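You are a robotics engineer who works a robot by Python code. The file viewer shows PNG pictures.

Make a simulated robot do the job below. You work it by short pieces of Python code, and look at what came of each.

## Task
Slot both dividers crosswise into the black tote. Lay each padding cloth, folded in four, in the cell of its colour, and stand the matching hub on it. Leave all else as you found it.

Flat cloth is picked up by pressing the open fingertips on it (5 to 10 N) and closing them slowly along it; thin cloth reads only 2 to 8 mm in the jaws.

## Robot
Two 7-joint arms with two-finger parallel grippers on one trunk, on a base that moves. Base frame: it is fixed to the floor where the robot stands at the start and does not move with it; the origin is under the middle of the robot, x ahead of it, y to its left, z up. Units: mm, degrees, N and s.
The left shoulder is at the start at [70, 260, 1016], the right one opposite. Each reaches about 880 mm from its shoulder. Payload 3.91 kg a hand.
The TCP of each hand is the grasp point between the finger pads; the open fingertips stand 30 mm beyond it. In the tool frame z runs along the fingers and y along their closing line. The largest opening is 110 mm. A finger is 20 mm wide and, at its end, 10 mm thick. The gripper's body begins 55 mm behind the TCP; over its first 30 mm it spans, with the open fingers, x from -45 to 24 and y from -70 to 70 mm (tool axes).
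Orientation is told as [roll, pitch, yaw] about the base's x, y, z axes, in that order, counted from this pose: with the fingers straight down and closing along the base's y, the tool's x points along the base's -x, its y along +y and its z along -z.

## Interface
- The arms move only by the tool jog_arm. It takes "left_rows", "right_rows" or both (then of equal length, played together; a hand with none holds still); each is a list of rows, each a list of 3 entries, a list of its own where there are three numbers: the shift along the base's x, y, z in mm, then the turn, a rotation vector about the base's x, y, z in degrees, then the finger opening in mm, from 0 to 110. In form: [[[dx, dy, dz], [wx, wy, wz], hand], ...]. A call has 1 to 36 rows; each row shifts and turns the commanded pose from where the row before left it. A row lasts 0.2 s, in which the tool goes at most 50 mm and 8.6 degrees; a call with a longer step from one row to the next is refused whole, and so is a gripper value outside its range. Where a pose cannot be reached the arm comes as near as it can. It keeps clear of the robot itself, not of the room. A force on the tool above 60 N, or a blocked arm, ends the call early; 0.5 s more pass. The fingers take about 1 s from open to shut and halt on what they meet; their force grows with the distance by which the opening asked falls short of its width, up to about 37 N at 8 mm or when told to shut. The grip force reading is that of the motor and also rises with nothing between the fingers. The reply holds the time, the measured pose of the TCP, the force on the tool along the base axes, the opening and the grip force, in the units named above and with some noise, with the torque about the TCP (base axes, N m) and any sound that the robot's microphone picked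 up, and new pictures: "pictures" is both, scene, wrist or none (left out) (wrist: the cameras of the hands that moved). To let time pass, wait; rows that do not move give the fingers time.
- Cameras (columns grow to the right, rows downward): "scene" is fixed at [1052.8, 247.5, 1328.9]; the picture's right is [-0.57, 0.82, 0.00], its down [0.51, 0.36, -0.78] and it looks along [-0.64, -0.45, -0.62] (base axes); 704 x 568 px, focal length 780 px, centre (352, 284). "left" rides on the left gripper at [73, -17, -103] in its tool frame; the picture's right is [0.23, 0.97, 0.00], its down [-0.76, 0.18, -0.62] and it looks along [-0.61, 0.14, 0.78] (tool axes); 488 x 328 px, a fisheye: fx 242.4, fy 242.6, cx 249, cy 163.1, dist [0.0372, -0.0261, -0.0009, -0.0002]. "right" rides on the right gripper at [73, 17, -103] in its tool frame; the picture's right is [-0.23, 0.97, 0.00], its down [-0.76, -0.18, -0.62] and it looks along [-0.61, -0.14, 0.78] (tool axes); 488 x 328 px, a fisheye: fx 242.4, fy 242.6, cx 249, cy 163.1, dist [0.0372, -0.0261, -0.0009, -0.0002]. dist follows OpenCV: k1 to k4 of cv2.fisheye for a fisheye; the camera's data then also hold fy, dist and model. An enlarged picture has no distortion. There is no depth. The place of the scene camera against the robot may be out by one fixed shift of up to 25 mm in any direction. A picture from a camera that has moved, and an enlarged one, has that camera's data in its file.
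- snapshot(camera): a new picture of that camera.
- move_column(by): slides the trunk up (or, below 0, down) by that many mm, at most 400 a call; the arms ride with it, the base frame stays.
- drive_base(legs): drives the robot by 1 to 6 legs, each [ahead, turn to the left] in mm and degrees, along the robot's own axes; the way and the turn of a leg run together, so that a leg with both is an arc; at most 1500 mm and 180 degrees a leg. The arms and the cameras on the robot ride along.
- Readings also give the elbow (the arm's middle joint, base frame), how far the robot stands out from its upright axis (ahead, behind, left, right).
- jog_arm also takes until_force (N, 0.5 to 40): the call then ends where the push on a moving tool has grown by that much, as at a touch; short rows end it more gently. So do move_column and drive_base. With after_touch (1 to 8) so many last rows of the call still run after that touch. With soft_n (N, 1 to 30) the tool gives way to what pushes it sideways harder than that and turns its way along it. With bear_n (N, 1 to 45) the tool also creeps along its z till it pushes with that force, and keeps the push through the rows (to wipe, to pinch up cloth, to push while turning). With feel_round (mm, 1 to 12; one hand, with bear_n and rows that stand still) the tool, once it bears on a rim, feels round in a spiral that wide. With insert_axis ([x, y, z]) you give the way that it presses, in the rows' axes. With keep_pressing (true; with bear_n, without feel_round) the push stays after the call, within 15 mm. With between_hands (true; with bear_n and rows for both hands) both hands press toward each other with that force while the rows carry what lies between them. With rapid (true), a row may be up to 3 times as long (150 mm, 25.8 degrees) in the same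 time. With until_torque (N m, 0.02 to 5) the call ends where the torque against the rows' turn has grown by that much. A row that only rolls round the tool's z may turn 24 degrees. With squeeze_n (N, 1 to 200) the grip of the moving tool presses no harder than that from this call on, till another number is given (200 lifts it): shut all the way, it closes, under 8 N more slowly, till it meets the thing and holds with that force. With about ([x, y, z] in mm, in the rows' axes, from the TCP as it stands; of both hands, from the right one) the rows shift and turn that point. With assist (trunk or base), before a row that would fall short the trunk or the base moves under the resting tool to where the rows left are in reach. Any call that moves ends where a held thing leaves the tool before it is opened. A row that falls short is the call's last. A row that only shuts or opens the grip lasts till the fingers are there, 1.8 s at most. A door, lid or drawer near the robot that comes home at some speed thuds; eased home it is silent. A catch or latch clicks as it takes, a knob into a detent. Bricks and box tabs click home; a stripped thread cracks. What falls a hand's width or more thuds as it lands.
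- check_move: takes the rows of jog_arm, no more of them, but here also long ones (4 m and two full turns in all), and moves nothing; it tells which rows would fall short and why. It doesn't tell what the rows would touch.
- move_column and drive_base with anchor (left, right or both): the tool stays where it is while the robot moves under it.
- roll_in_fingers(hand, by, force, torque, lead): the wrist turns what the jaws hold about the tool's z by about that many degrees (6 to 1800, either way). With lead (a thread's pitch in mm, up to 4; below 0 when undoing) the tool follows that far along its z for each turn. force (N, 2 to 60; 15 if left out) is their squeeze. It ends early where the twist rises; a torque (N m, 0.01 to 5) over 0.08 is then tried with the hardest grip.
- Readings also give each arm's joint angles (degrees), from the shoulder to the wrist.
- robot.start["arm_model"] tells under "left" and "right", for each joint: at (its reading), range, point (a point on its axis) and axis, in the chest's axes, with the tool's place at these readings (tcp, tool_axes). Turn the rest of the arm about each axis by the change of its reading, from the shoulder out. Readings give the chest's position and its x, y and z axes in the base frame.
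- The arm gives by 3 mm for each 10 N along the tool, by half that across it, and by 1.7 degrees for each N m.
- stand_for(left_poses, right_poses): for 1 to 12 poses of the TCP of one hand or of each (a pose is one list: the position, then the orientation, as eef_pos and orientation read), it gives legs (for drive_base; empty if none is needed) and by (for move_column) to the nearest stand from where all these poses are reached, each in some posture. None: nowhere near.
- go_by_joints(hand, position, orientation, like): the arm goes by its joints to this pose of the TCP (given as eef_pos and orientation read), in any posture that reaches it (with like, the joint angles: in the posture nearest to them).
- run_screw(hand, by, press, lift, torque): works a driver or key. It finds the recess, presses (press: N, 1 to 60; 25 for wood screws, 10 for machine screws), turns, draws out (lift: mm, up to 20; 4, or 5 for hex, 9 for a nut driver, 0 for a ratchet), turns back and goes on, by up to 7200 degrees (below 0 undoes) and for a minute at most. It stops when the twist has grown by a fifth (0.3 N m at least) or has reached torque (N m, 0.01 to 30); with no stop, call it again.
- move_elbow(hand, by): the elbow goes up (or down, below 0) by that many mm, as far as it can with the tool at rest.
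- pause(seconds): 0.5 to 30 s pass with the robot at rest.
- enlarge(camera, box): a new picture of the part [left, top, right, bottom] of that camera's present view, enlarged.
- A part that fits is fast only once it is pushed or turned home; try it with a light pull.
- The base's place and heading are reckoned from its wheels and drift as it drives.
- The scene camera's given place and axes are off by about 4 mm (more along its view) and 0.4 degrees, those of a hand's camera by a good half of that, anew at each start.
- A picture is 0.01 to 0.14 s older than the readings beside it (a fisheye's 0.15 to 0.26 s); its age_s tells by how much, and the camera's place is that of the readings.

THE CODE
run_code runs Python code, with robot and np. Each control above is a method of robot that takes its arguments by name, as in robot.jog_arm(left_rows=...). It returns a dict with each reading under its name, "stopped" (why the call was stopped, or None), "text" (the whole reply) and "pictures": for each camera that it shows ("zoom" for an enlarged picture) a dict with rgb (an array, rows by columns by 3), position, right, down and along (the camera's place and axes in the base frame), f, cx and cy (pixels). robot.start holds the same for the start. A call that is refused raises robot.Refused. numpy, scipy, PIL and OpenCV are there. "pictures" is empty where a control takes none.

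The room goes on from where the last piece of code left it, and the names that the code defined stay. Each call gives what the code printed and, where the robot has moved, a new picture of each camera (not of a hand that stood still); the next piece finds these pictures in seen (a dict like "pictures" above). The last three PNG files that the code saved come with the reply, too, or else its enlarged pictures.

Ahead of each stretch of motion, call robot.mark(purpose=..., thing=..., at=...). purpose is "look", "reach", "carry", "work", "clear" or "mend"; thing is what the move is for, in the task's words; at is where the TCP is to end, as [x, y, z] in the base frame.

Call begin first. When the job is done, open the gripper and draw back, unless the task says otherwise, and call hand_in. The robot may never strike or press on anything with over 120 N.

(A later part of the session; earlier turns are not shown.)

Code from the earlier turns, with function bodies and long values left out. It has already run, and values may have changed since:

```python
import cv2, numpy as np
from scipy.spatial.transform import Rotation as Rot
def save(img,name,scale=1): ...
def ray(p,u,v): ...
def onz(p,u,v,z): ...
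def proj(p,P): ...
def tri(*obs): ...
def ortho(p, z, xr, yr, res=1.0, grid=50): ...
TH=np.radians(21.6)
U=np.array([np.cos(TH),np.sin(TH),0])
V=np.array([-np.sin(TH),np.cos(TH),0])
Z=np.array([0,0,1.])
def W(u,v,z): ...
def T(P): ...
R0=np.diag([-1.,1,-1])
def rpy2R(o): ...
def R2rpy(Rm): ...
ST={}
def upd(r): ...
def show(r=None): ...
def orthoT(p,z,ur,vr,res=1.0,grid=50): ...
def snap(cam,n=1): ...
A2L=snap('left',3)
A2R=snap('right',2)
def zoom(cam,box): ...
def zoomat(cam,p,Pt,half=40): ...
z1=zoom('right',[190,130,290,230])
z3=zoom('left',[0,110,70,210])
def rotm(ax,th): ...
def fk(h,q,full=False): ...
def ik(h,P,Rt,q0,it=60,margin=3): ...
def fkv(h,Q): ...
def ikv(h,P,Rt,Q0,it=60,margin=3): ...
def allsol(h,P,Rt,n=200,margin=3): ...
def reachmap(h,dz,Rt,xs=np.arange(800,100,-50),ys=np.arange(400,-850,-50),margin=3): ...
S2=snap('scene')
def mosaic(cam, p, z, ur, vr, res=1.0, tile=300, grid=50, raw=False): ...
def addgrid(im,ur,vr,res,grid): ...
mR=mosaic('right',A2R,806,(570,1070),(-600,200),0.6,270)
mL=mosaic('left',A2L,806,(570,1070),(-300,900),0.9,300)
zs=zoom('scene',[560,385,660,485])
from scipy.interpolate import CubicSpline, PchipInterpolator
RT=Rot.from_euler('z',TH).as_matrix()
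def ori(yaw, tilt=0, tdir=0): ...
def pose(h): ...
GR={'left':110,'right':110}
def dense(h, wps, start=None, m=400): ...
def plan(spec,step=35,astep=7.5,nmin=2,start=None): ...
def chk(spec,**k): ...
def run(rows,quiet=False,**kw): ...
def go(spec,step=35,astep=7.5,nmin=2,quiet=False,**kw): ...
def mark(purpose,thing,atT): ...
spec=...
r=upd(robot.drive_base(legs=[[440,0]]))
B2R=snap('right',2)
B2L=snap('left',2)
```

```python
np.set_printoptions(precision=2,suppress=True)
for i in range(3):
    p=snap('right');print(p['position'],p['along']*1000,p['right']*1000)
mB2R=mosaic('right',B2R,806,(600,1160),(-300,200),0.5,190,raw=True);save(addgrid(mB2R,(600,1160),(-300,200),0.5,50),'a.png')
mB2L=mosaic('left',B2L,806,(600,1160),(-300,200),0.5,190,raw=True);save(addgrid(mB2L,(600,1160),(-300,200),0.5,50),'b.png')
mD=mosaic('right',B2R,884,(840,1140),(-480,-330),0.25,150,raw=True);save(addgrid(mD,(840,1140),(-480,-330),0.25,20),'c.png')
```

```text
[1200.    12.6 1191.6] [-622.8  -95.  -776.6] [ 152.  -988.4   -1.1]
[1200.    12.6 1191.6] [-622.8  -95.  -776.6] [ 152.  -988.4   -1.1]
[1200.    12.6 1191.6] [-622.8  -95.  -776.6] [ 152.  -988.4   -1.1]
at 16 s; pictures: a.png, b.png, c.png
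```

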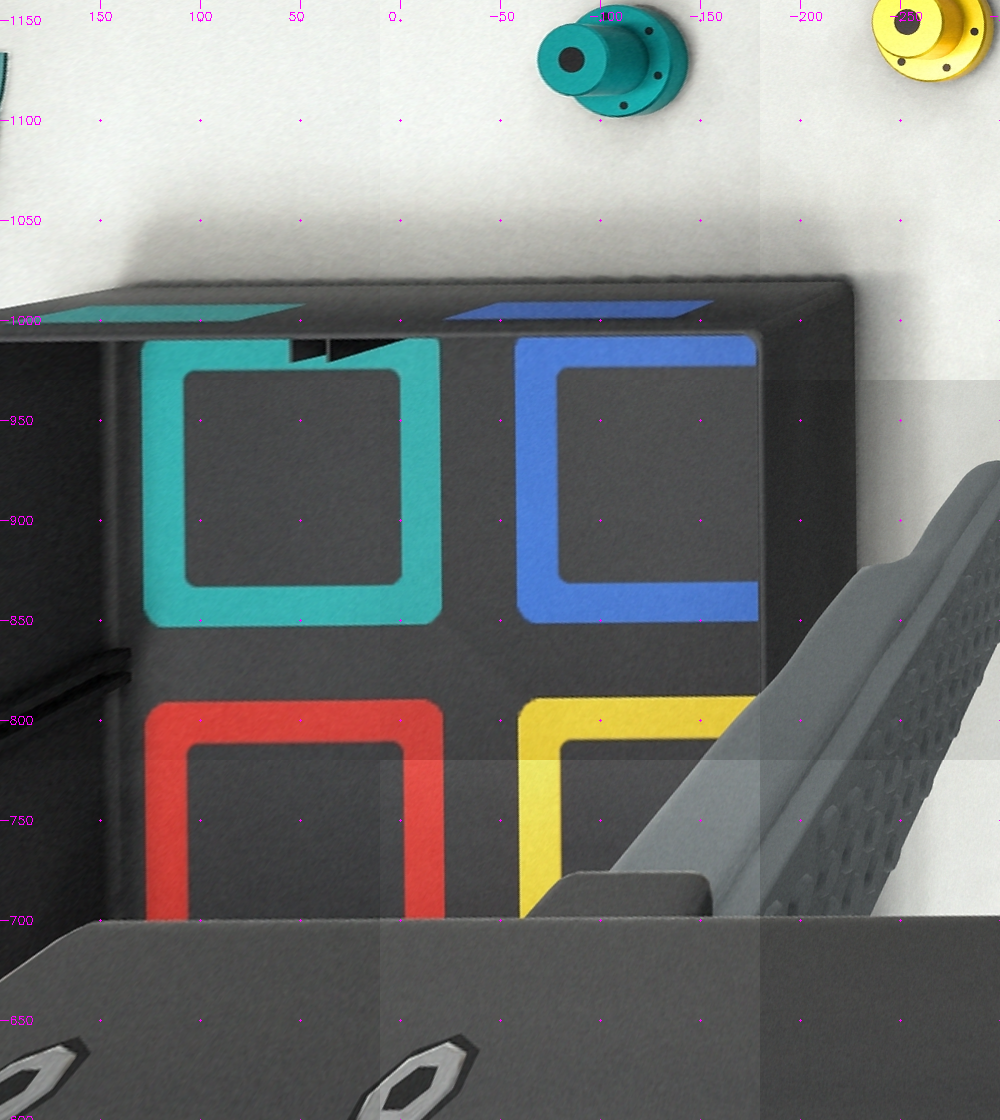

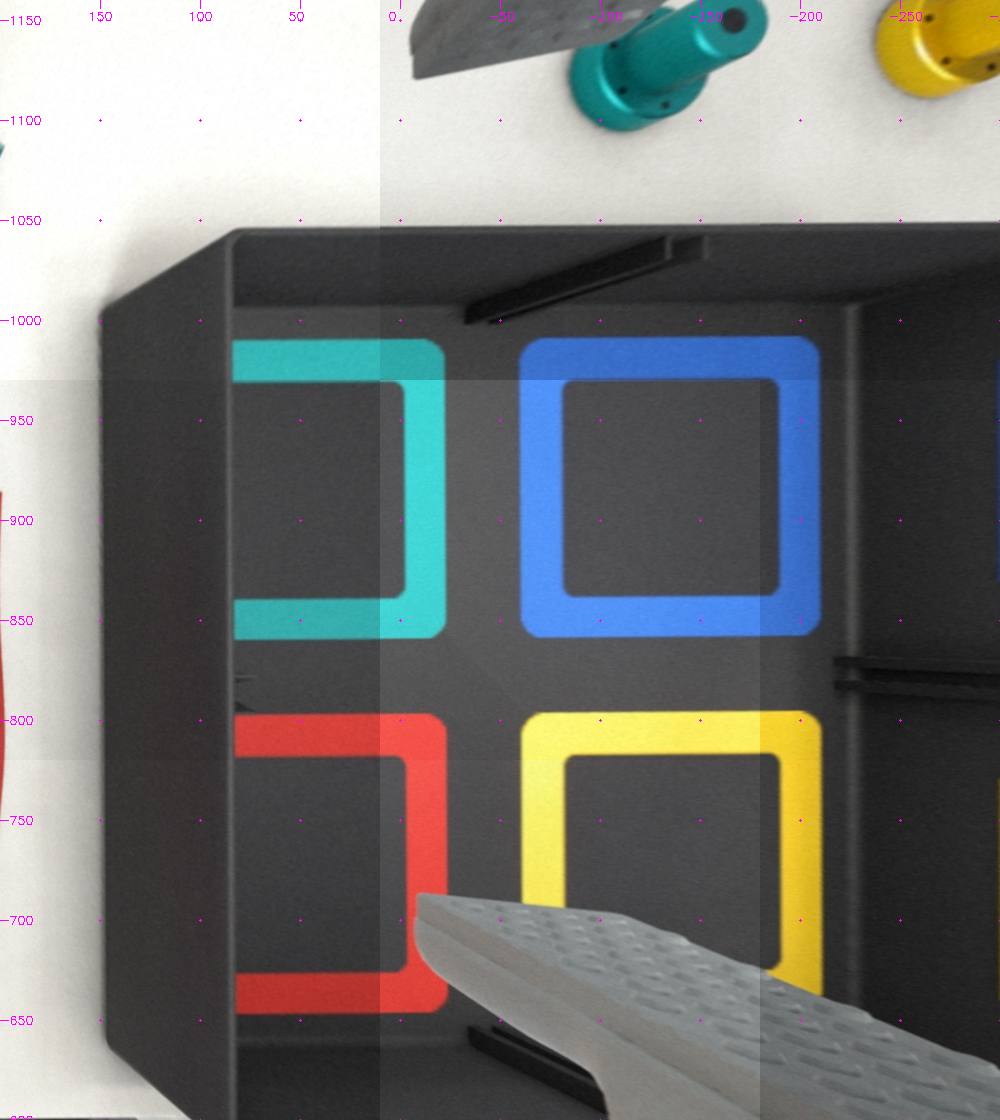

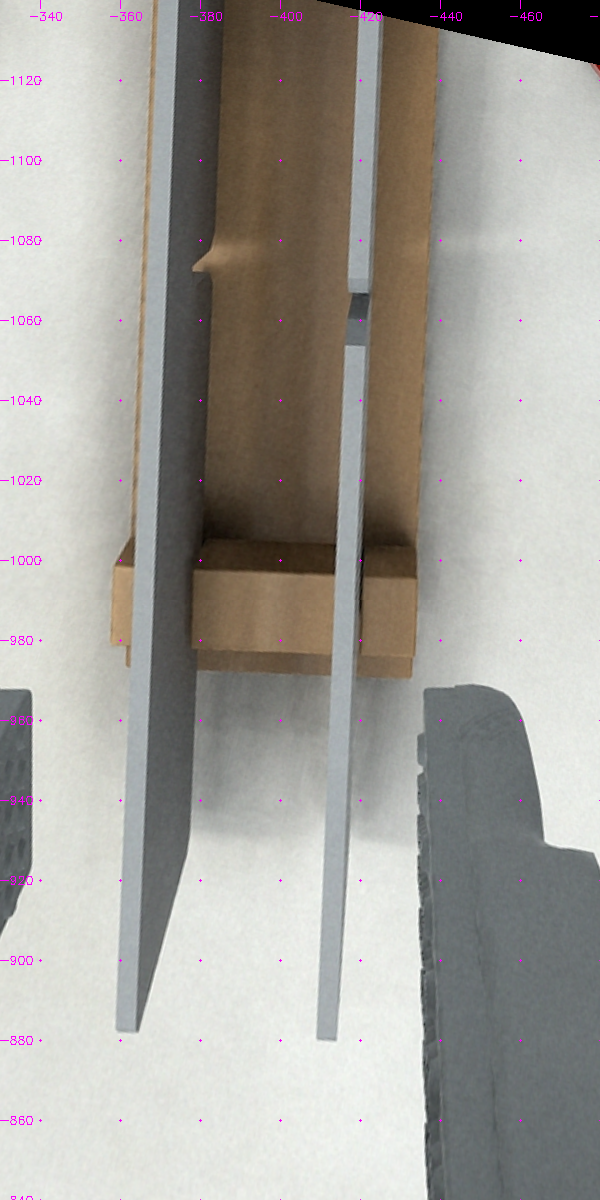

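```python
from scipy.optimize import least_squares
from scipy.ndimage import map_coordinates,gaussian_filter
PITCH=187.;OUT=150.;INN=108.
def frame_edges(im,p,z,ur,vr,res,c0,yaw0,search=4):
    f=im.astype(float);ch=gaussian_filter(f.max(2)-f.min(2),0.8)
    obs=[];cy,sy=np.cos(np.radians(yaw0)),np.sin(np.radians(yaw0))
    for su in(-1,1):
      for sv in(-1,1):
        for kind,half in((0,OUT/2),(1,INN/2)):
          for ax in(0,1):
            for sg in(-1,1):
              for t in np.arange(-42,43,12):
                loc=np.array([su*PITCH/2,sv*PITCH/2]);loc[ax]+=sg*half;loc[1-ax]+=t
                n=np.zeros(2);n[ax]=sg*(1 if kind==0 else -1) # from colour to black
                Rm=np.array([[cy,-sy],[sy,cy]]);P=Rm@loc+c0;N=Rm@n
                s=np.arange(-search-6,search+6.01,0.25);Q=P+np.outer(s,N)
                rr=(ur[1]-Q[:,0])/res;cc=(vr[1]-Q[:,1])/res
                if rr.min()<0 or cc.min()<0 or rr.max()>im.shape[0]-1 or cc.max()>im.shape[1]-1: continue
                pr=map_coordinates(ch,[rr,cc],order=1);a=pr[:12].mean();b=pr[-12:].mean()
                if a<70 or b>25 or pr[:12].std()>8: continue
                k=np.where(pr<(a+b)/2)[0][0]
                if k==0: continue
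                s0_=s[k-1]+0.25*(pr[k-1]-(a+b)/2)/(pr[k-1]-pr[k])
                if abs(s0_)>search: continue
                X=W(*(P+s0_*N),z);d=X-p['position'];d/=np.linalg.norm(d)
                obs.append([su,sv,kind,ax,sg,d@p['right'],d@p['down'],d@p['along']])
    return np.array(obs)
mS=mosaic('scene',S2,806,(600,860),(-260,100),0.5,190,raw=True);save(addgrid(mS,(600,860),(-260,100),0.5,50),'a.png')
VIEWS=[('right',0,A2R,frame_edges(mR,A2R,806,(570,1070),(-600,200),0.6,np.array([814,-51]),0)),
('left',0,A2L,frame_edges(mL,A2L,806,(570,1070),(-300,900),0.9,np.array([814,-45]),0)),
('right',1,B2R,frame_edges(mB2R,B2R,806,(600,1160),(-300,200),0.5,np.array([829,-39.5]),0.45)),
('left',1,B2L,frame_edges(mB2L,B2L,806,(600,1160),(-300,200),0.5,np.array([822.5,-41.5]),0.4))]
print([len(v[3]) for v in VIEWS])
def camfix(p,c):
    M=np.array([p['right'],p['down'],p['along']]).T
    return np.array(p['position'])+M@c[:3],M@Rot.from_rotvec(np.radians(c[3:])).as_matrix()
def resid(x,VIEWS,ns):
    cal={'right':x[0:6],'left':x[6:12]};pitch,out,inn,zf=x[12:16];res=[]
    nv=len(VIEWS);pv=x[16+3*ns:].reshape(nv,6)
    for i,(cam,st,p,o) in enumerate(VIEWS):
        c=x[16+3*st:19+3*st];pos,M=camfix(p,cal[cam]+pv[i])
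        d=o[:,5:8]@M.T;X=T(pos+d*((zf-pos[2])/d[:,2])[:,None])[:,:2]-c[:2]
        a=np.radians(c[2]);Lc=X@np.array([[np.cos(a),-np.sin(a)],[np.sin(a),np.cos(a)]])
        ax=o[:,3].astype(int);cen=np.where(ax==0,o[:,0],o[:,1])*pitch/2
        res.append((Lc[np.arange(len(o)),ax]-cen-o[:,4]*np.where(o[:,2]==0,out,inn)/2)/0.5)
    pri=np.r_[x[0:12]/np.tile([1.5,1.5,1.5,.2,.2,.2],2),(pv/np.array([.4,.4,.4,.04,.04,.04])).ravel()]
    return np.r_[np.concatenate(res),pri]
def ba(VIEWS,c0s):
    ns=len(c0s);x0=np.r_[np.zeros(12),PITCH,OUT,INN,806,np.ravel(c0s),np.zeros(6*len(VIEWS))]
    s=least_squares(resid,x0,args=(VIEWS,ns),loss='soft_l1',f_scale=2);x=s.x
    cov=np.linalg.inv(s.jac.T@s.jac);sd=np.sqrt(np.diag(cov))
    print('rms',np.sqrt(np.mean(s.fun**2))*.5);print('R',x[:6],'L',x[6:12]);print('dims',x[12:16],sd[12:16]);print(x[16:16+3*ns].reshape(-1,3),sd[16:16+3*ns])
    return x
xb=ba(VIEWS,[[814,-48,0],[826,-40,.4]])
```

```text
[181, 172, 161, 190]
rms 0.3608105949228941
R [ 4.42  0.9  -0.39 -0.03  0.08 -0.16] L [ 1.01 -0.41  0.08  0.04  0.09 -0.24]
dims [187.71 150.09 108.69 804.29] [0.25 0.2  0.15 1.24]
[[815.86 -45.97   0.19]
 [824.25 -42.62   0.67]] [0.82 0.85 0.08 0.93 0.94 0.08]
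at 16 s; pictures: a.png
```

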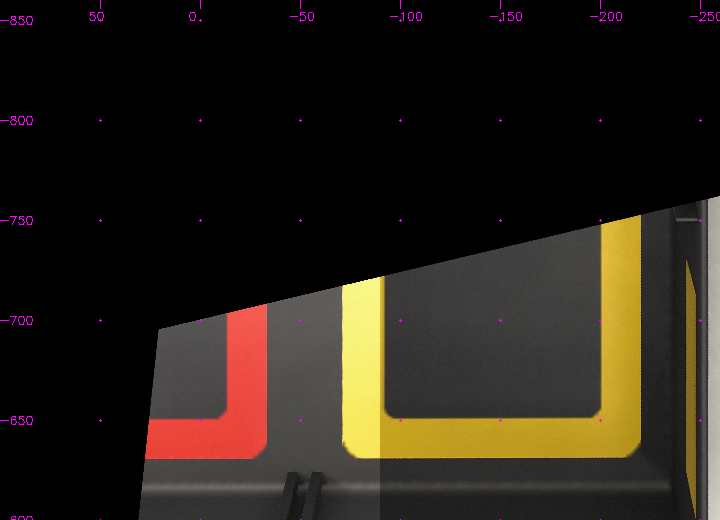

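```python
def tool2w(h,q):
    return np.array(ST[h+'_eef_pos'])+np.asarray(q,float)@rpy2R(ST[h+'_orientation']).T
def fingerzoom(h,p,half=28):
    w=ST[h+'_width'];ims=[];zs=[]
    for sg in(-1,1):
        u,v=proj(p,tool2w(h,[0,sg*(w/2+3),22]))
        zp=zoom(h,[u-half,v-half,u+half,v+half]);im=cv2.resize(zp['rgb'],None,fx=1.4,fy=1.4,interpolation=cv2.INTER_CUBIC)
        for q in([10,0,30],[-10,0,30],[10,10,30],[10,0,15],[-10,0,15],[10,0,0]):
            a=(proj(zp,tool2w(h,[q[0],sg*(w/2+q[1]),q[2]])))*1.4
            cv2.circle(im,(int(a[0]),int(a[1])),2,(255,0,0),-1)
        ims.append(im);zs.append(zp)
    return np.hstack(ims),zs
im,FZR=fingerzoom('right',B2R);save(im,'a.png')
im,FZL=fingerzoom('left',B2L);save(im,'b.png')
```

```text
at 16 s; pictures: a.png, b.png
```

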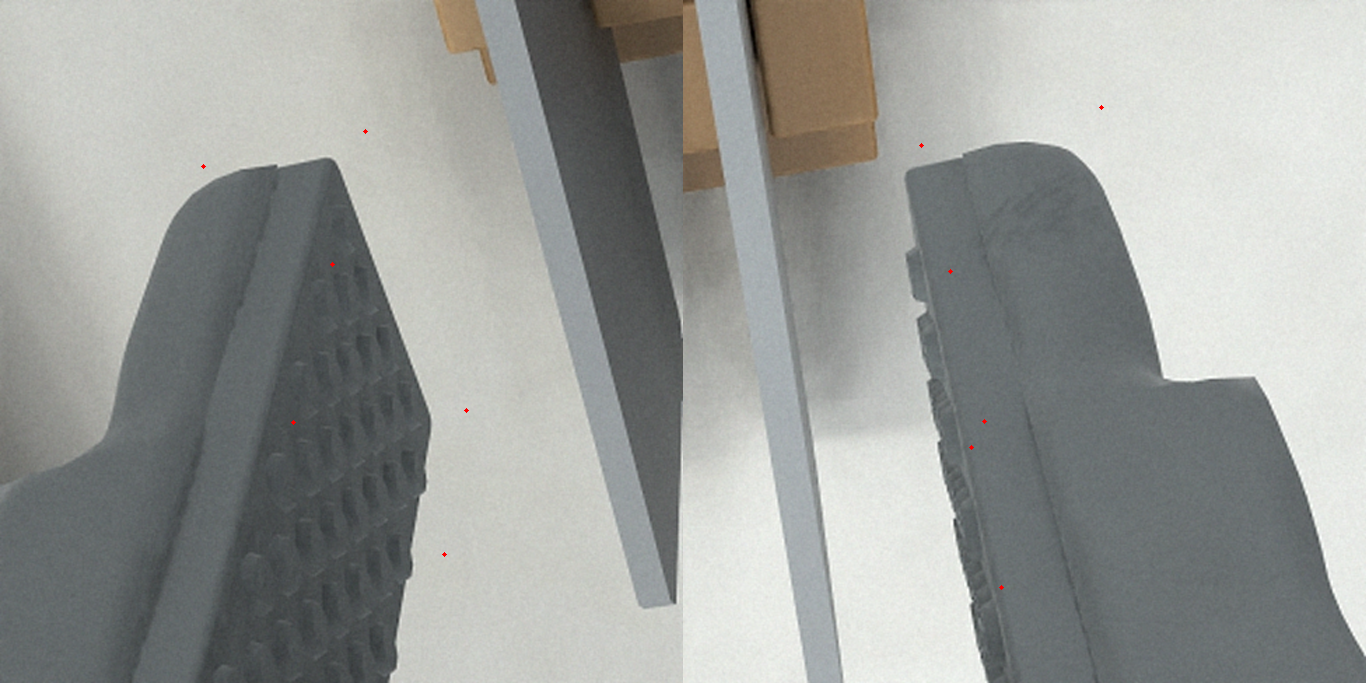

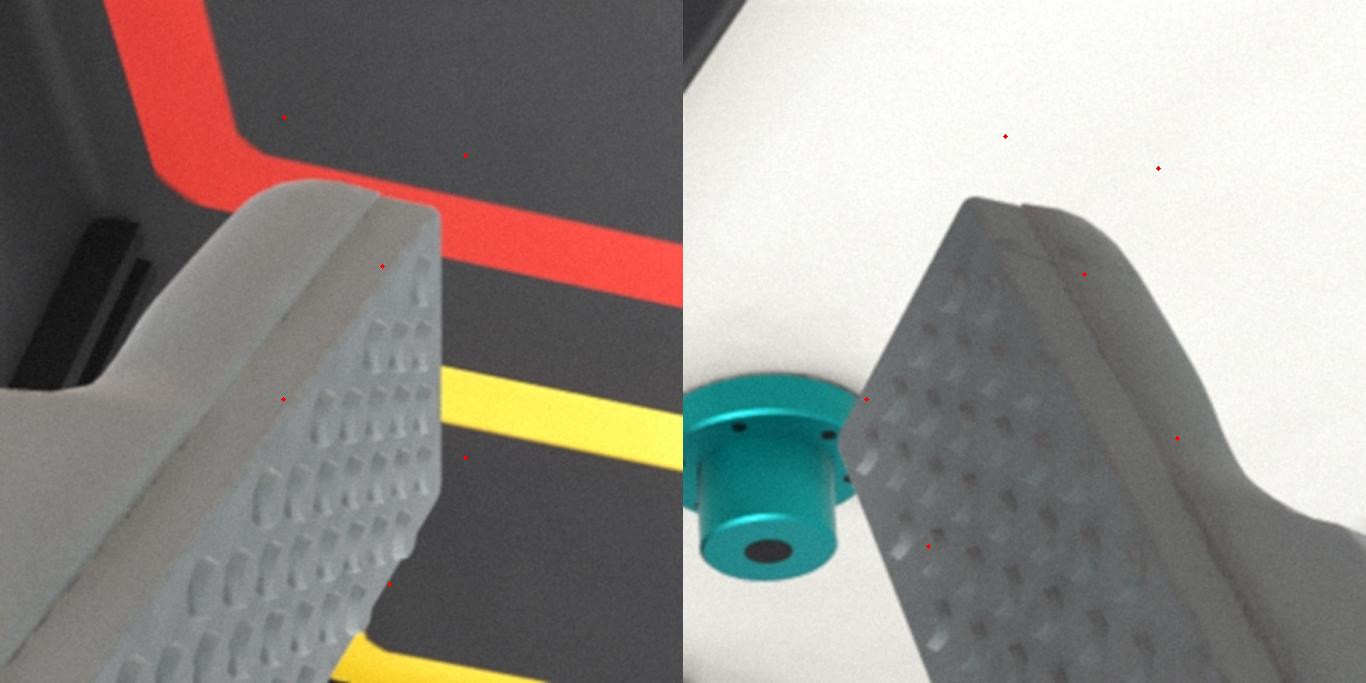

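```python
def camdir(zp,u,v): d=np.array([(u-zp['cx'])/zp['f'],(v-zp['cy'])/zp['f'],1]);return d/np.linalg.norm(d)
FO=[]
for h,zs,pts in(('right',FZR,[(0,1,332,156),(0,-1,431,419),(1,1,905-683,171)]),('left',FZL,[(0,1,440,208),(0,-1,441,491),(1,1,969-683,195),(1,-1,838-683,437)])):
    for i,sx,u,v in pts:
        FO.append((h,zs[i],np.array(ST[h+'_eef_pos']),rpy2R(ST[h+'_orientation']),ST[h+'_width'],sx,2*i-1,camdir(zs[i],u/1.4,v/1.4)))
def resid2(y,VIEWS,ns):
    x=y[:-3];hw,dy,dz=y[-3:];r=[resid(x,VIEWS,ns)]
    for h,zp,P,Rm,w,sx,sy,d in FO:
        pos,M=camfix(zp,x[0:6] if h=='right' else x[6:12])
        q=M.T@(P+Rm@np.array([sx*hw,sy*(w/2+dy),30+dz])-pos)
        r.append((q[:2]/q[2]-d[:2]/d[2])*q[2]/0.25)
    r.append([(hw-9.5)/1,dy/0.7,dz/0.5])
    return np.concatenate(r)
def ba2(VIEWS,c0s):
    ns=len(c0s);x0=np.r_[np.zeros(12),PITCH,OUT,INN,806,np.ravel(c0s),np.zeros(6*len(VIEWS)),9.5,0,0]
    s=least_squares(resid2,x0,args=(VIEWS,ns),loss='soft_l1',f_scale=2);x=s.x
    sd=np.sqrt(np.diag(np.linalg.inv(s.jac.T@s.jac)))
    print('rms',np.sqrt(np.mean(s.fun**2))*.5,s.fun[-17:]);print('R',x[:6],'L',x[6:12]);print('dims',x[12:16],sd[12:16],x[-3:]);print(x[16:16+3*ns].reshape(-1,3),sd[16:16+3*ns]);print(x[16+3*ns:-3].reshape(-1,6))
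    return x
xb=ba2(VIEWS,[[814,-48,0],[826,-40,.4]])
```

```text
rms 0.3630511302139043 [ 0.12 -0.28 -0.38 -0.09 -0.64 -0.08  0.17  0.12 -0.13 -0.32 -0.09  0.04
  0.14  0.43  0.06  0.88 -0.19]
R [ 1.38 -0.79 -1.19 -0.03  0.15 -0.24] L [ 1.38 -2.26 -2.33  0.05  0.17 -0.29]
dims [188.09 150.4  108.91 803.13] [0.16 0.14 0.11 0.63] [ 9.56  0.61 -0.1 ]
[[813.97 -46.94   0.28]
 [824.98 -40.28   0.79]] [0.53 0.49 0.06 0.47 0.45 0.05]
[[ 0.34 -0.07 -0.02 -0.01 -0.04 -0.05]
 [-0.34 -0.09 -0.01  0.04 -0.07 -0.03]
 [ 0.36  0.33 -0.04  0.    0.08  0.04]
 [ 0.38 -0.22 -0.12 -0.03  0.09  0.02]]
at 16 s; pictures: none, as the robot has not moved
```

```python
CAL={'right':xb[0:6].copy(),'left':xb[6:12].copy()}
def fix(p,cam):
    if cam not in CAL or p.get('fixed'): return p
    pos,M=camfix(p,CAL[cam]);q=dict(p);q.update(position=pos,right=M[:,0],down=M[:,1],along=M[:,2],fixed=True);return q
_snap=snap;_zoom=zoom
def snap(cam,n=1): return fix(_snap(cam,n),cam)
def zoom(cam,box): return fix(_zoom(cam,box),cam)
CR=snap('right');CL=snap('left')
za=zoomat('right',CR,(1000,-395,860),55);save(za['rgb'],'a.png',2)
zb=zoomat('left',CL,(960,-380,850),30);save(zb['rgb'],'b.png',2)
zc=zoomat('left',CL,(1130,-380,850),30);save(zc['rgb'],'c.png',2)
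```

```text
at 16 s; pictures: a.png, b.png, c.png
```

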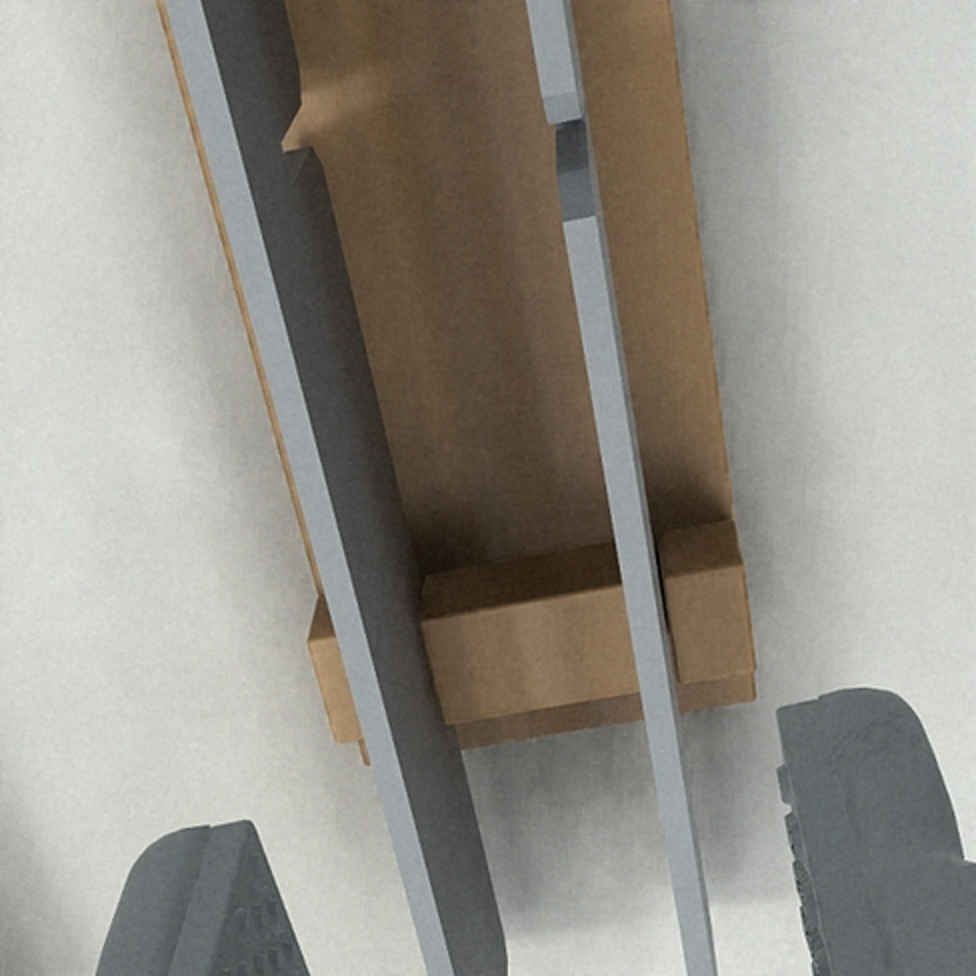

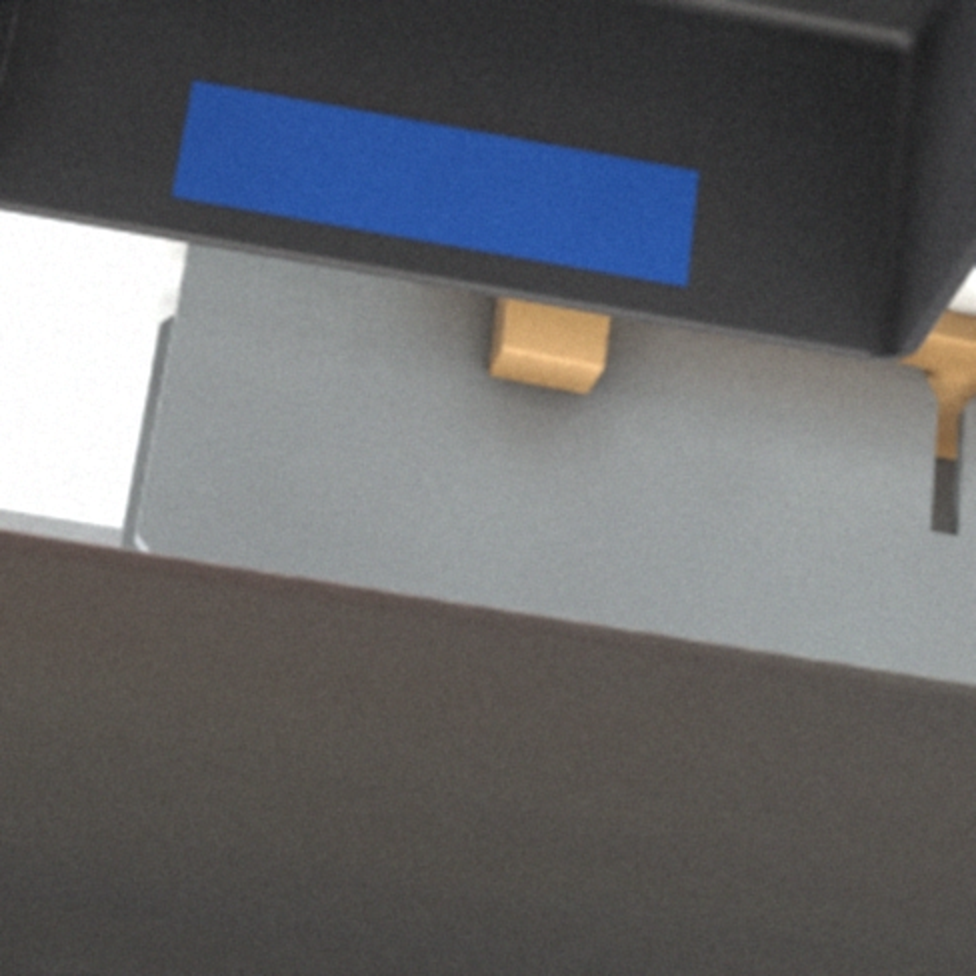

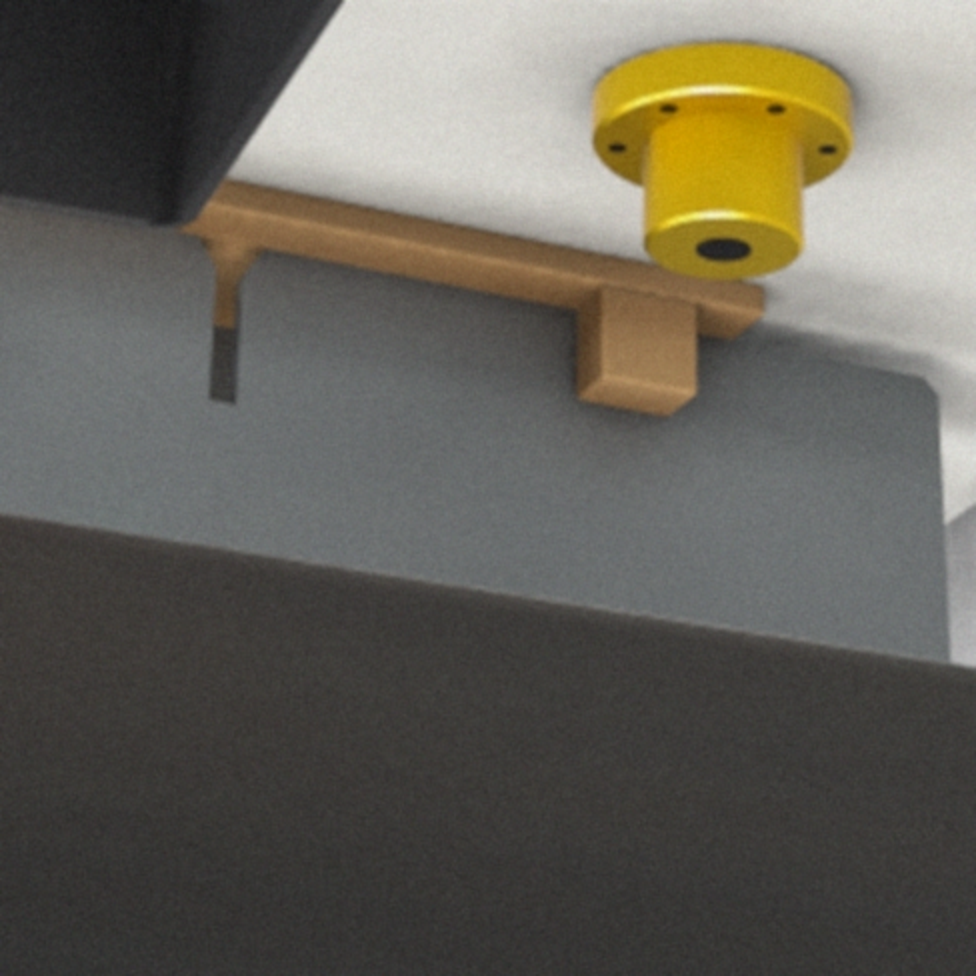

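```python
z1f=fix(z1,'right');z3f=fix(z3,'left')
def onplane(p,u,v,P0T,nT):
    d=T(ray(p,u,v));o=T(p['position']);nT=np.array(nT,float);return o+d*((np.array(P0T)-o)@nT)/(d@nT)
X=tri((z1f,526/2,433/2),(z3f,155/2,236/2));print('B near top (left face)',T(X[0]),X[1])
X=tri((z1f,532/2,274/2),(z3f,344/2,162/2));print('B near bottom',T(X[0]),X[1])
n=[np.sin(np.radians(2.9)),np.cos(np.radians(2.9)),0];P=T(X[0])
for nm,uv in dict(neartop=(155,236),neartop2=(152,250),nearbot=(344,162),nearbot2=(366,170),fartop=(556,800),fartop2=(570,797),farbot=(680,700),notch=(477,522)).items():
    print(nm,onplane(z3f,uv[0]/2,uv[1]/2,P,n))
for zt in(880,884):
    print(zt,[T(onz(za,u/2,v/2,zt)) for u,v in((559,95),(578,219),(699,970),(547,3))])
    print('B',[T(onz(za,u/2,v/2,zt)) for u,v in((189,3),(436,970))])
print('notch B',onplane(zc,223/2,402/2,(1062,-369,0),[0.04,1,0]),onplane(zc,940/2,398/2,(1062,-369,0),[0.04,1,0]),onplane(zc,922/2,377/2,(1062,-369,0),[0.04,1,0]),onplane(zb,140/2,535/2,(1062,-369,0),[0.04,1,0]))
```

```text
B near top (left face) [ 868.9  -369.64  881.66] [array([0.1, 0.6]), array([ 0. , -0.4])]
B near bottom [ 866.69 -368.43  812.12] [array([0.1, 0.5]), array([-0. , -0.3])]
neartop [ 868.49 -368.52  882.59]
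neartop2 [ 873.11 -368.75  886.03]
nearbot [ 866.91 -368.44  812.27]
nearbot2 [ 873.4  -368.77  806.44]
fartop [1233.65 -387.02  885.33]
fartop2 [1238.74 -387.27  879.25]
farbot [1235.8  -387.12  805.6 ]
notch [1054.63 -377.95  844.05]
880 [array([1070.41, -421.1 ,  880.  ]), array([1053.42, -420.35,  880.  ]), array([ 913.86, -415.3 ,  880.  ]), array([1082.17, -421.92,  880.  ])]
B [array([1093.36, -371.7 ,  880.  ]), array([ 925.24, -364.  ,  880.  ])]
884 [array([1071.07, -421.24,  884.  ]), array([1054.29, -420.49,  884.  ]), array([ 916.52, -415.51,  884.  ]), array([1082.67, -422.05,  884.  ])]
B [array([1093.72, -372.47,  884.  ]), array([ 927.76, -364.87,  884.  ])]
notch B [1063.71 -369.07  847.7 ] [1248.33 -376.45  811.1 ] [1243.67 -376.27  806.45] [ 879.99 -361.72  883.44]
at 16 s; pictures: none, as the robot has not moved
```

```python
mark('reach','divider with the notch up',(1063,-421,872))
r=go({'right':[((1063,-421,960),ori(177.7),30),((1063,-421,872),None,30)]},step=30)
CR=snap('right');CL=snap('left')
def tzoom(h,half=60,q=(0,0,10)):
    p=snap(h);u,v=proj(p,tool2w(h,q));return zoom(h,[u-half,max(0,v-half),u+half,v+half])
zp=tzoom('right',70);save(zp['rgb'],'a.png',2)
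```

```text
left T [ 871.37  294.94 1099.9 ] rpy [-0.2, -21.8, -68.0] w 110.0 gf 0.1 F [0.4, 0.0, -0.1] J [132.8, 55.7, -121.7, 123.4, -59.3, 30.3, 72.6]
right T [1060.31 -422.28  873.9 ] rpy [0.1, 0.3, -160.9] w 29.9 gf 0.1 F [0.0, 0.1, 0.3] J [96.1, 35.7, -126.3, 63.7, -61.8, 18.2, -55.9]
base T [438.52   0.61] 22.4 chest z 1214.8 t 18.7
at 19 s; pictures: scene, right, a.png
```

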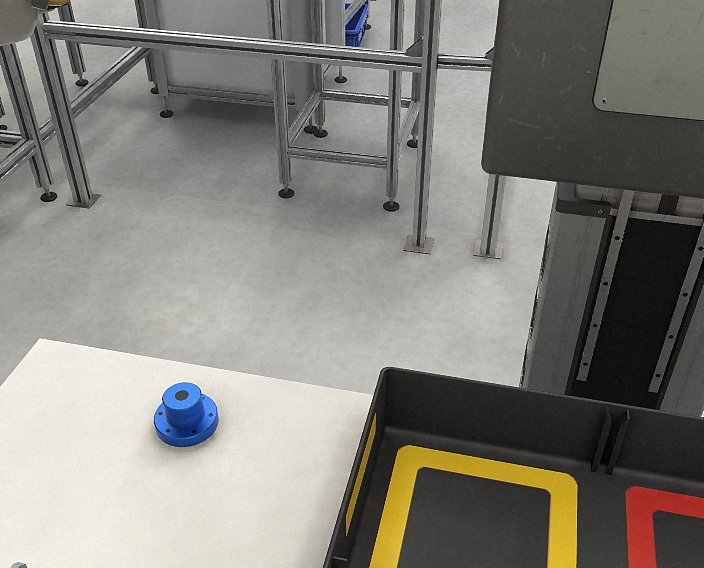

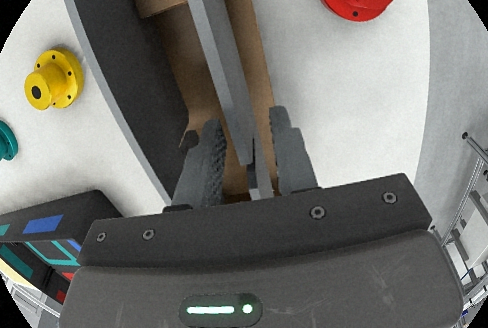

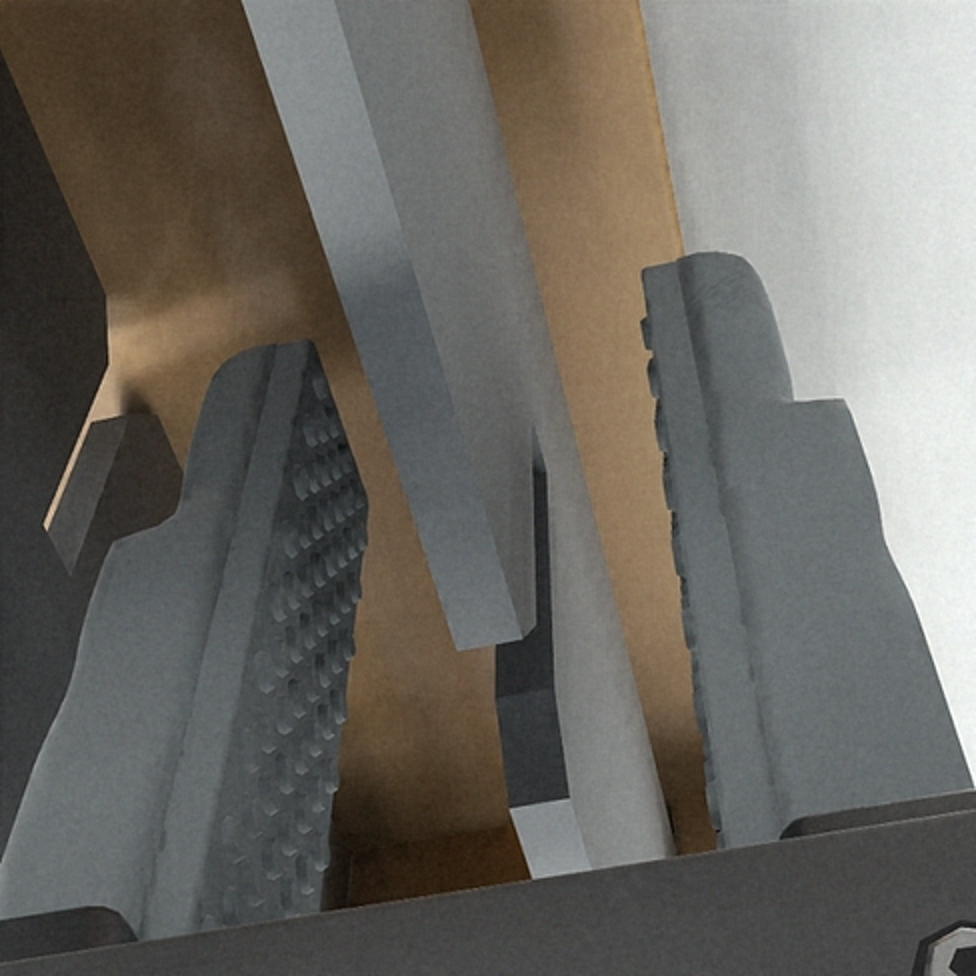

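```python
print(T(B2R['position']),T(_snap('right')['position']),T(za['position']))
for zt in(884,886):
    print(zt,[T(onz(zp,u/2,v/2,zt)) for u,v in((456,651),(522,640),(510,808),(571,798),(243,0),(332,0))])
X=tri((za,559/2,95/2),(zp,489/2,645/2));print(T(X[0]),X[1])
X=tri((za,578/2,219/2),(zp,540/2,803/2));print(T(X[0]),X[1])
```

```text
[1120.37 -430.03 1191.6 ] [1132.2  -442.25  977.6 ] [1121.39 -431.68 1192.03]
884 [array([1061.1 , -419.66,  884.  ]), array([1060.8 , -424.82,  884.  ]), array([1043.8 , -419.18,  884.  ]), array([1043.58, -424.36,  884.  ]), array([1110.64, -421.63,  884.  ]), array([1109.28, -426.59,  884.  ])]
886 [array([1062.63, -420.17,  886.  ]), array([1062.34, -425.23,  886.  ]), array([1045.7 , -419.71,  886.  ]), array([1045.48, -424.78,  886.  ]), array([1111.12, -422.11,  886.  ]), array([1109.78, -426.96,  886.  ])]
[1072.8  -423.67  898.53] [array([7.4, 0.8]), array([-15.9,  -0.7])]
[1056.57 -422.88  896.94] [array([7. , 0.4]), array([-14. ,  -0.2])]
at 19 s; pictures: none, as the robot has not moved
```

```python
r=upd(robot.pause(seconds=0.5));show(r)
CR=snap('right');CL=snap('left');print(CR['age_s'],CL['age_s'])
zp2=tzoom('right',70);save(zp2['rgb'],'a.png',2)
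def totefit(cam,p,c0,yaw0,search=8,zf=803.1,showimg=None):
    ur,vr=(c0[0]-200,c0[0]+200),(c0[1]-200,c0[1]+200)
    im=mosaic(cam,p,zf,ur,vr,0.5,200,raw=True)
    if showimg: save(addgrid(im,ur,vr,0.5,50),showimg)
    o=frame_edges(im,p,zf,ur,vr,0.5,np.array(c0,float),yaw0,search)
    M=np.array([p['right'],p['down'],p['along']]).T;pos=p['position'];d=o[:,5:8]@M.T
    X0=T(pos+d*((zf-pos[2])/d[:,2])[:,None])[:,:2]
    def f(c):
        a=np.radians(c[2]);Lc=(X0-c[:2])@np.array([[np.cos(a),-np.sin(a)],[np.sin(a),np.cos(a)]])
        ax=o[:,3].astype(int);cen=np.where(ax==0,o[:,0],o[:,1])*188.09/2
        return Lc[np.arange(len(o)),ax]-cen-o[:,4]*np.where(o[:,2]==0,150.4,108.9)/2
    s=least_squares(f,[c0[0],c0[1],yaw0],loss='soft_l1',f_scale=0.7)
    print(cam,'tote',s.x,'n',len(o),'med',np.median(abs(s.fun)));return s.x,o
c,o=totefit('left',CL,(818,-41),0.5,showimg='b.png')
```

```text
left T [ 871.37  294.94 1099.9 ] rpy [-0.2, -21.8, -68.0] w 110.0 gf 0.1 F [0.4, 0.0, -0.1] J [132.8, 55.7, -121.7, 123.4, -59.3, 30.3, 72.6]
right T [1060.25 -422.15  873.8 ] rpy [0.1, 0.3, -160.9] w 29.9 gf 0.0 F [0.0, 0.2, 0.2] J [96.1, 35.7, -126.3, 63.7, -61.8, 18.2, -55.9]
base T [438.52   0.61] 22.4 chest z 1214.8 t 19.2
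0.227 0.209
left tote [816.92 -41.04   0.8 ] n 190 med 0.2436893191474283
at 19 s; pictures: scene, a.png, b.png
```

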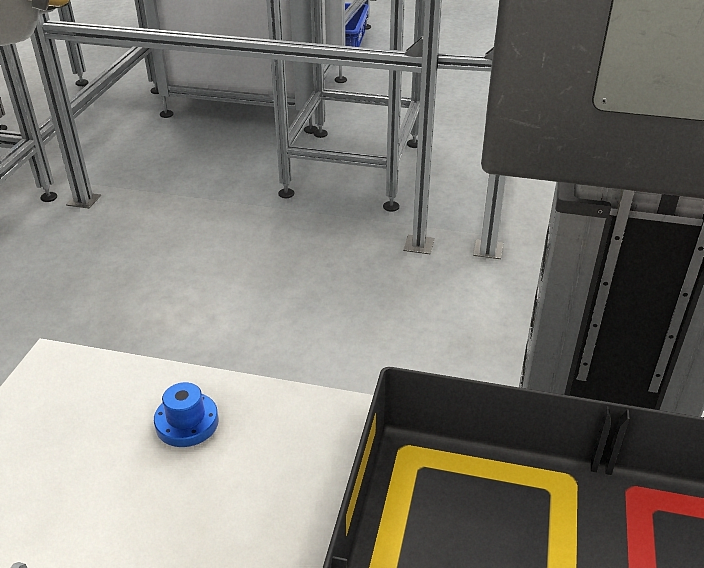

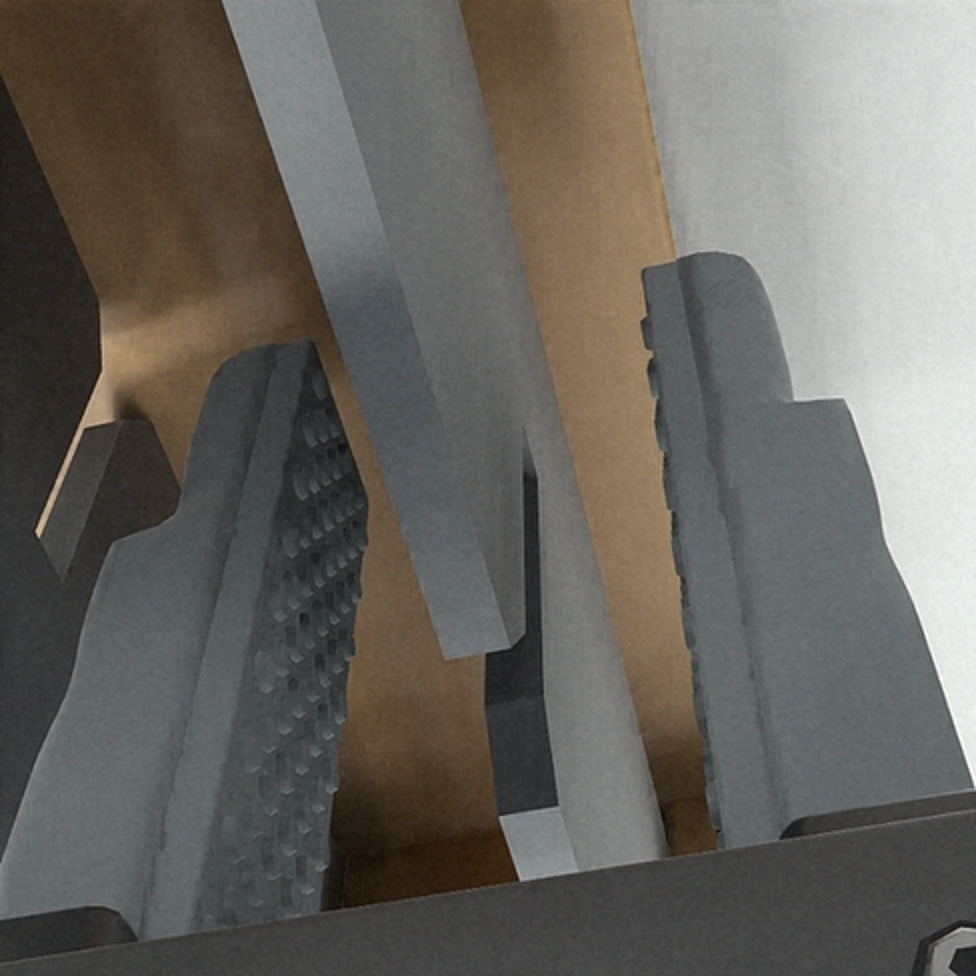

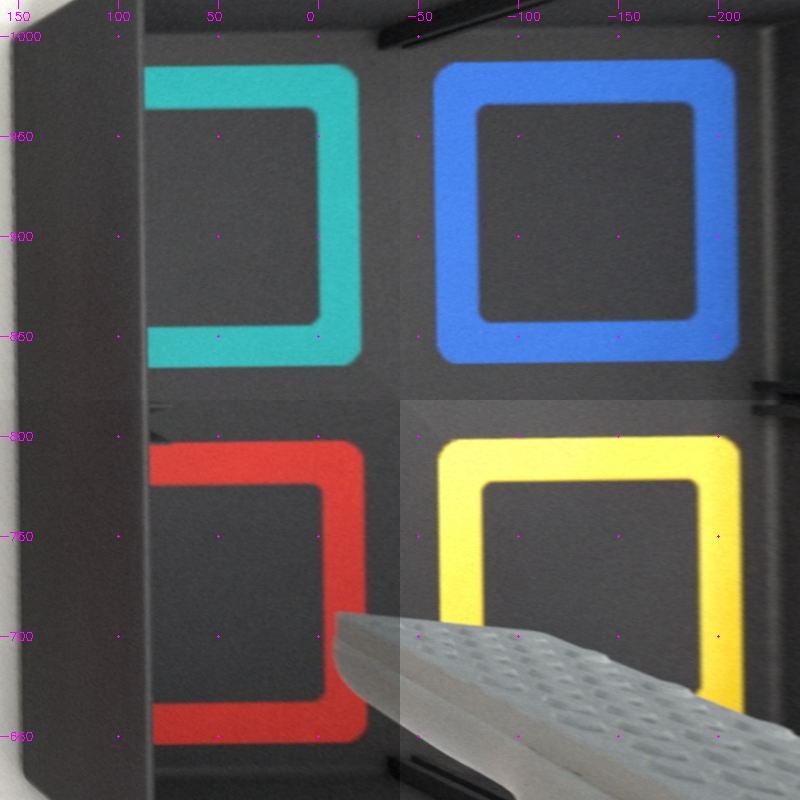

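```python
TOTE=np.array([816.9,-41.0,0.8])
pts=np.array([T(onz(zp2,u/2,v/2,886)) for u,v in((445,660),(509,648),(499,817),(558,806),(221,0),(317,0))]);print(pts)
cen=pts[:4].mean(0);far=pts[4:].mean(0);print(cen,np.degrees(np.arctan2(far[1]-cen[1],far[0]-cen[0])))
mark('reach','divider with the notch up',(cen[0],cen[1],872))
r=go({'right':[((cen[0],cen[1],872),ori(177.7),14)]},nmin=2,quiet=True)
r=run({'right_rows':[[[0,0,0],[0,0,0],0]]*3})
zp=tzoom('right',70);save(zp['rgb'],'a.png',2)
```

```text
[[1062.21 -419.03  886.  ]
 [1062.05 -423.98  886.  ]
 [1045.17 -418.47  886.  ]
 [1045.11 -423.43  886.  ]
 [1111.54 -420.8   886.  ]
 [1110.11 -426.02  886.  ]]
[1053.63 -421.23  886.  ] -2.1851618067197816
left T [ 871.37  294.94 1099.9 ] rpy [-0.2, -21.8, -68.0] w 110.0 gf 0.0 F [0.5, 0.1, 0.0] J [132.8, 55.7, -121.7, 123.4, -59.3, 30.3, 72.6]
right T [1054.42 -421.13  872.1 ] rpy [-0.2, -0.4, -160.4] w 4.7 gf 36.7 F [0.1, 0.2, 0.5] J [96.1, 36.2, -126.2, 64.8, -62.1, 18.2, -56.0]
base T [438.52   0.61] 22.4 chest z 1214.8 t 21.3
at 21 s; pictures: scene, right, a.png
```

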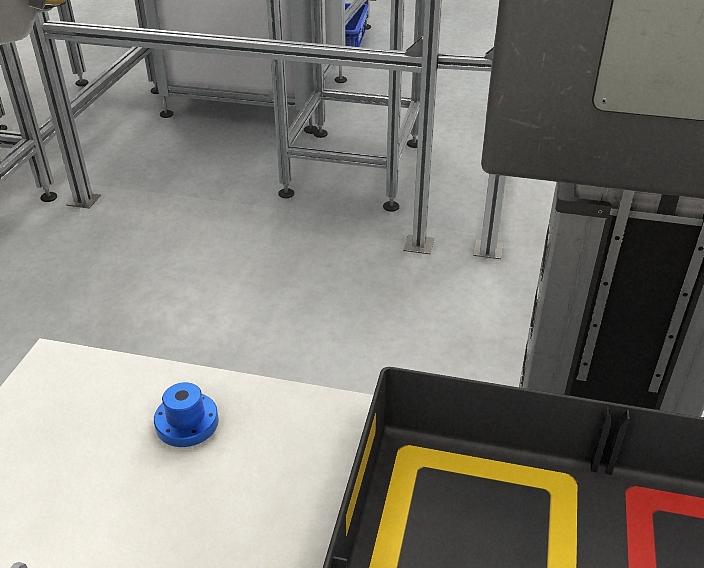

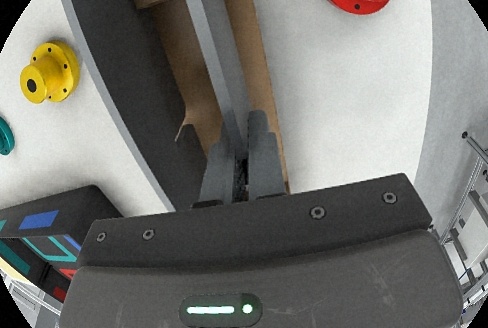

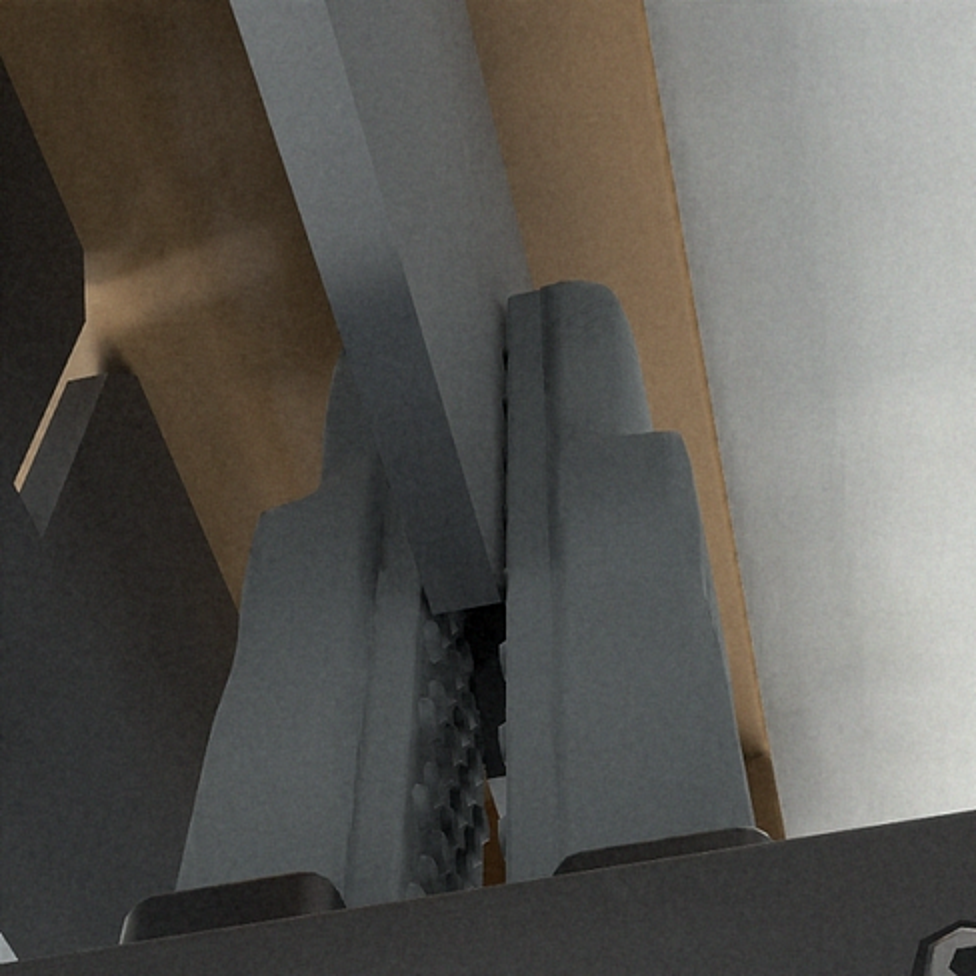

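```python
pT,rT=pose('right')
DIVp=rT.T@(W(1053.63,-421.23,886)-W(*pT)); DIVr=rT.T@RT@rotm([0,0,1],np.radians(-2.2))
print(DIVp)
def div2tool(pos,yaw):
    Rd=RT@rotm([0,0,1],np.radians(yaw));Rt=Rd@DIVr.T
    return T(W(*pos)-Rt@DIVp),Rt
S3=snap('scene')
for z in(950,1000,1050,1100): print(z,T(onz(S3,483,172,z)),T(onz(S3,703,197,z)))
zl=zoom('left',[0,60,110,260]);save(zl['rgb'],'a.png',1.5)
p1,r1=div2tool((1053.6,-421.2,960),-2.2);p2,r2=div2tool((1010,-340,990),-1.5);p3,r3=div2tool((840,-70,990),0.6);p4,r4=div2tool((TOTE[0],TOTE[1],974),TOTE[2])
spec={'right':[(p1,r1),(p2,r2),(p3,r3),(p4,r4)]};chk(spec)
```

```text
[ -0.88   0.08 -13.89]
950 [ 406.35 -186.68  950.  ] [404.98  13.12 950.  ]
1000 [ 493.92 -182.85 1000.  ] [ 492.74   -9.42 1000.  ]
1050 [ 581.5  -179.02 1050.  ] [ 580.49  -31.95 1050.  ]
1100 [ 669.08 -175.2  1100.  ] [ 668.25  -54.49 1100.  ]
17 rows: every row is in reach
at 21 s; pictures: scene, a.png
```

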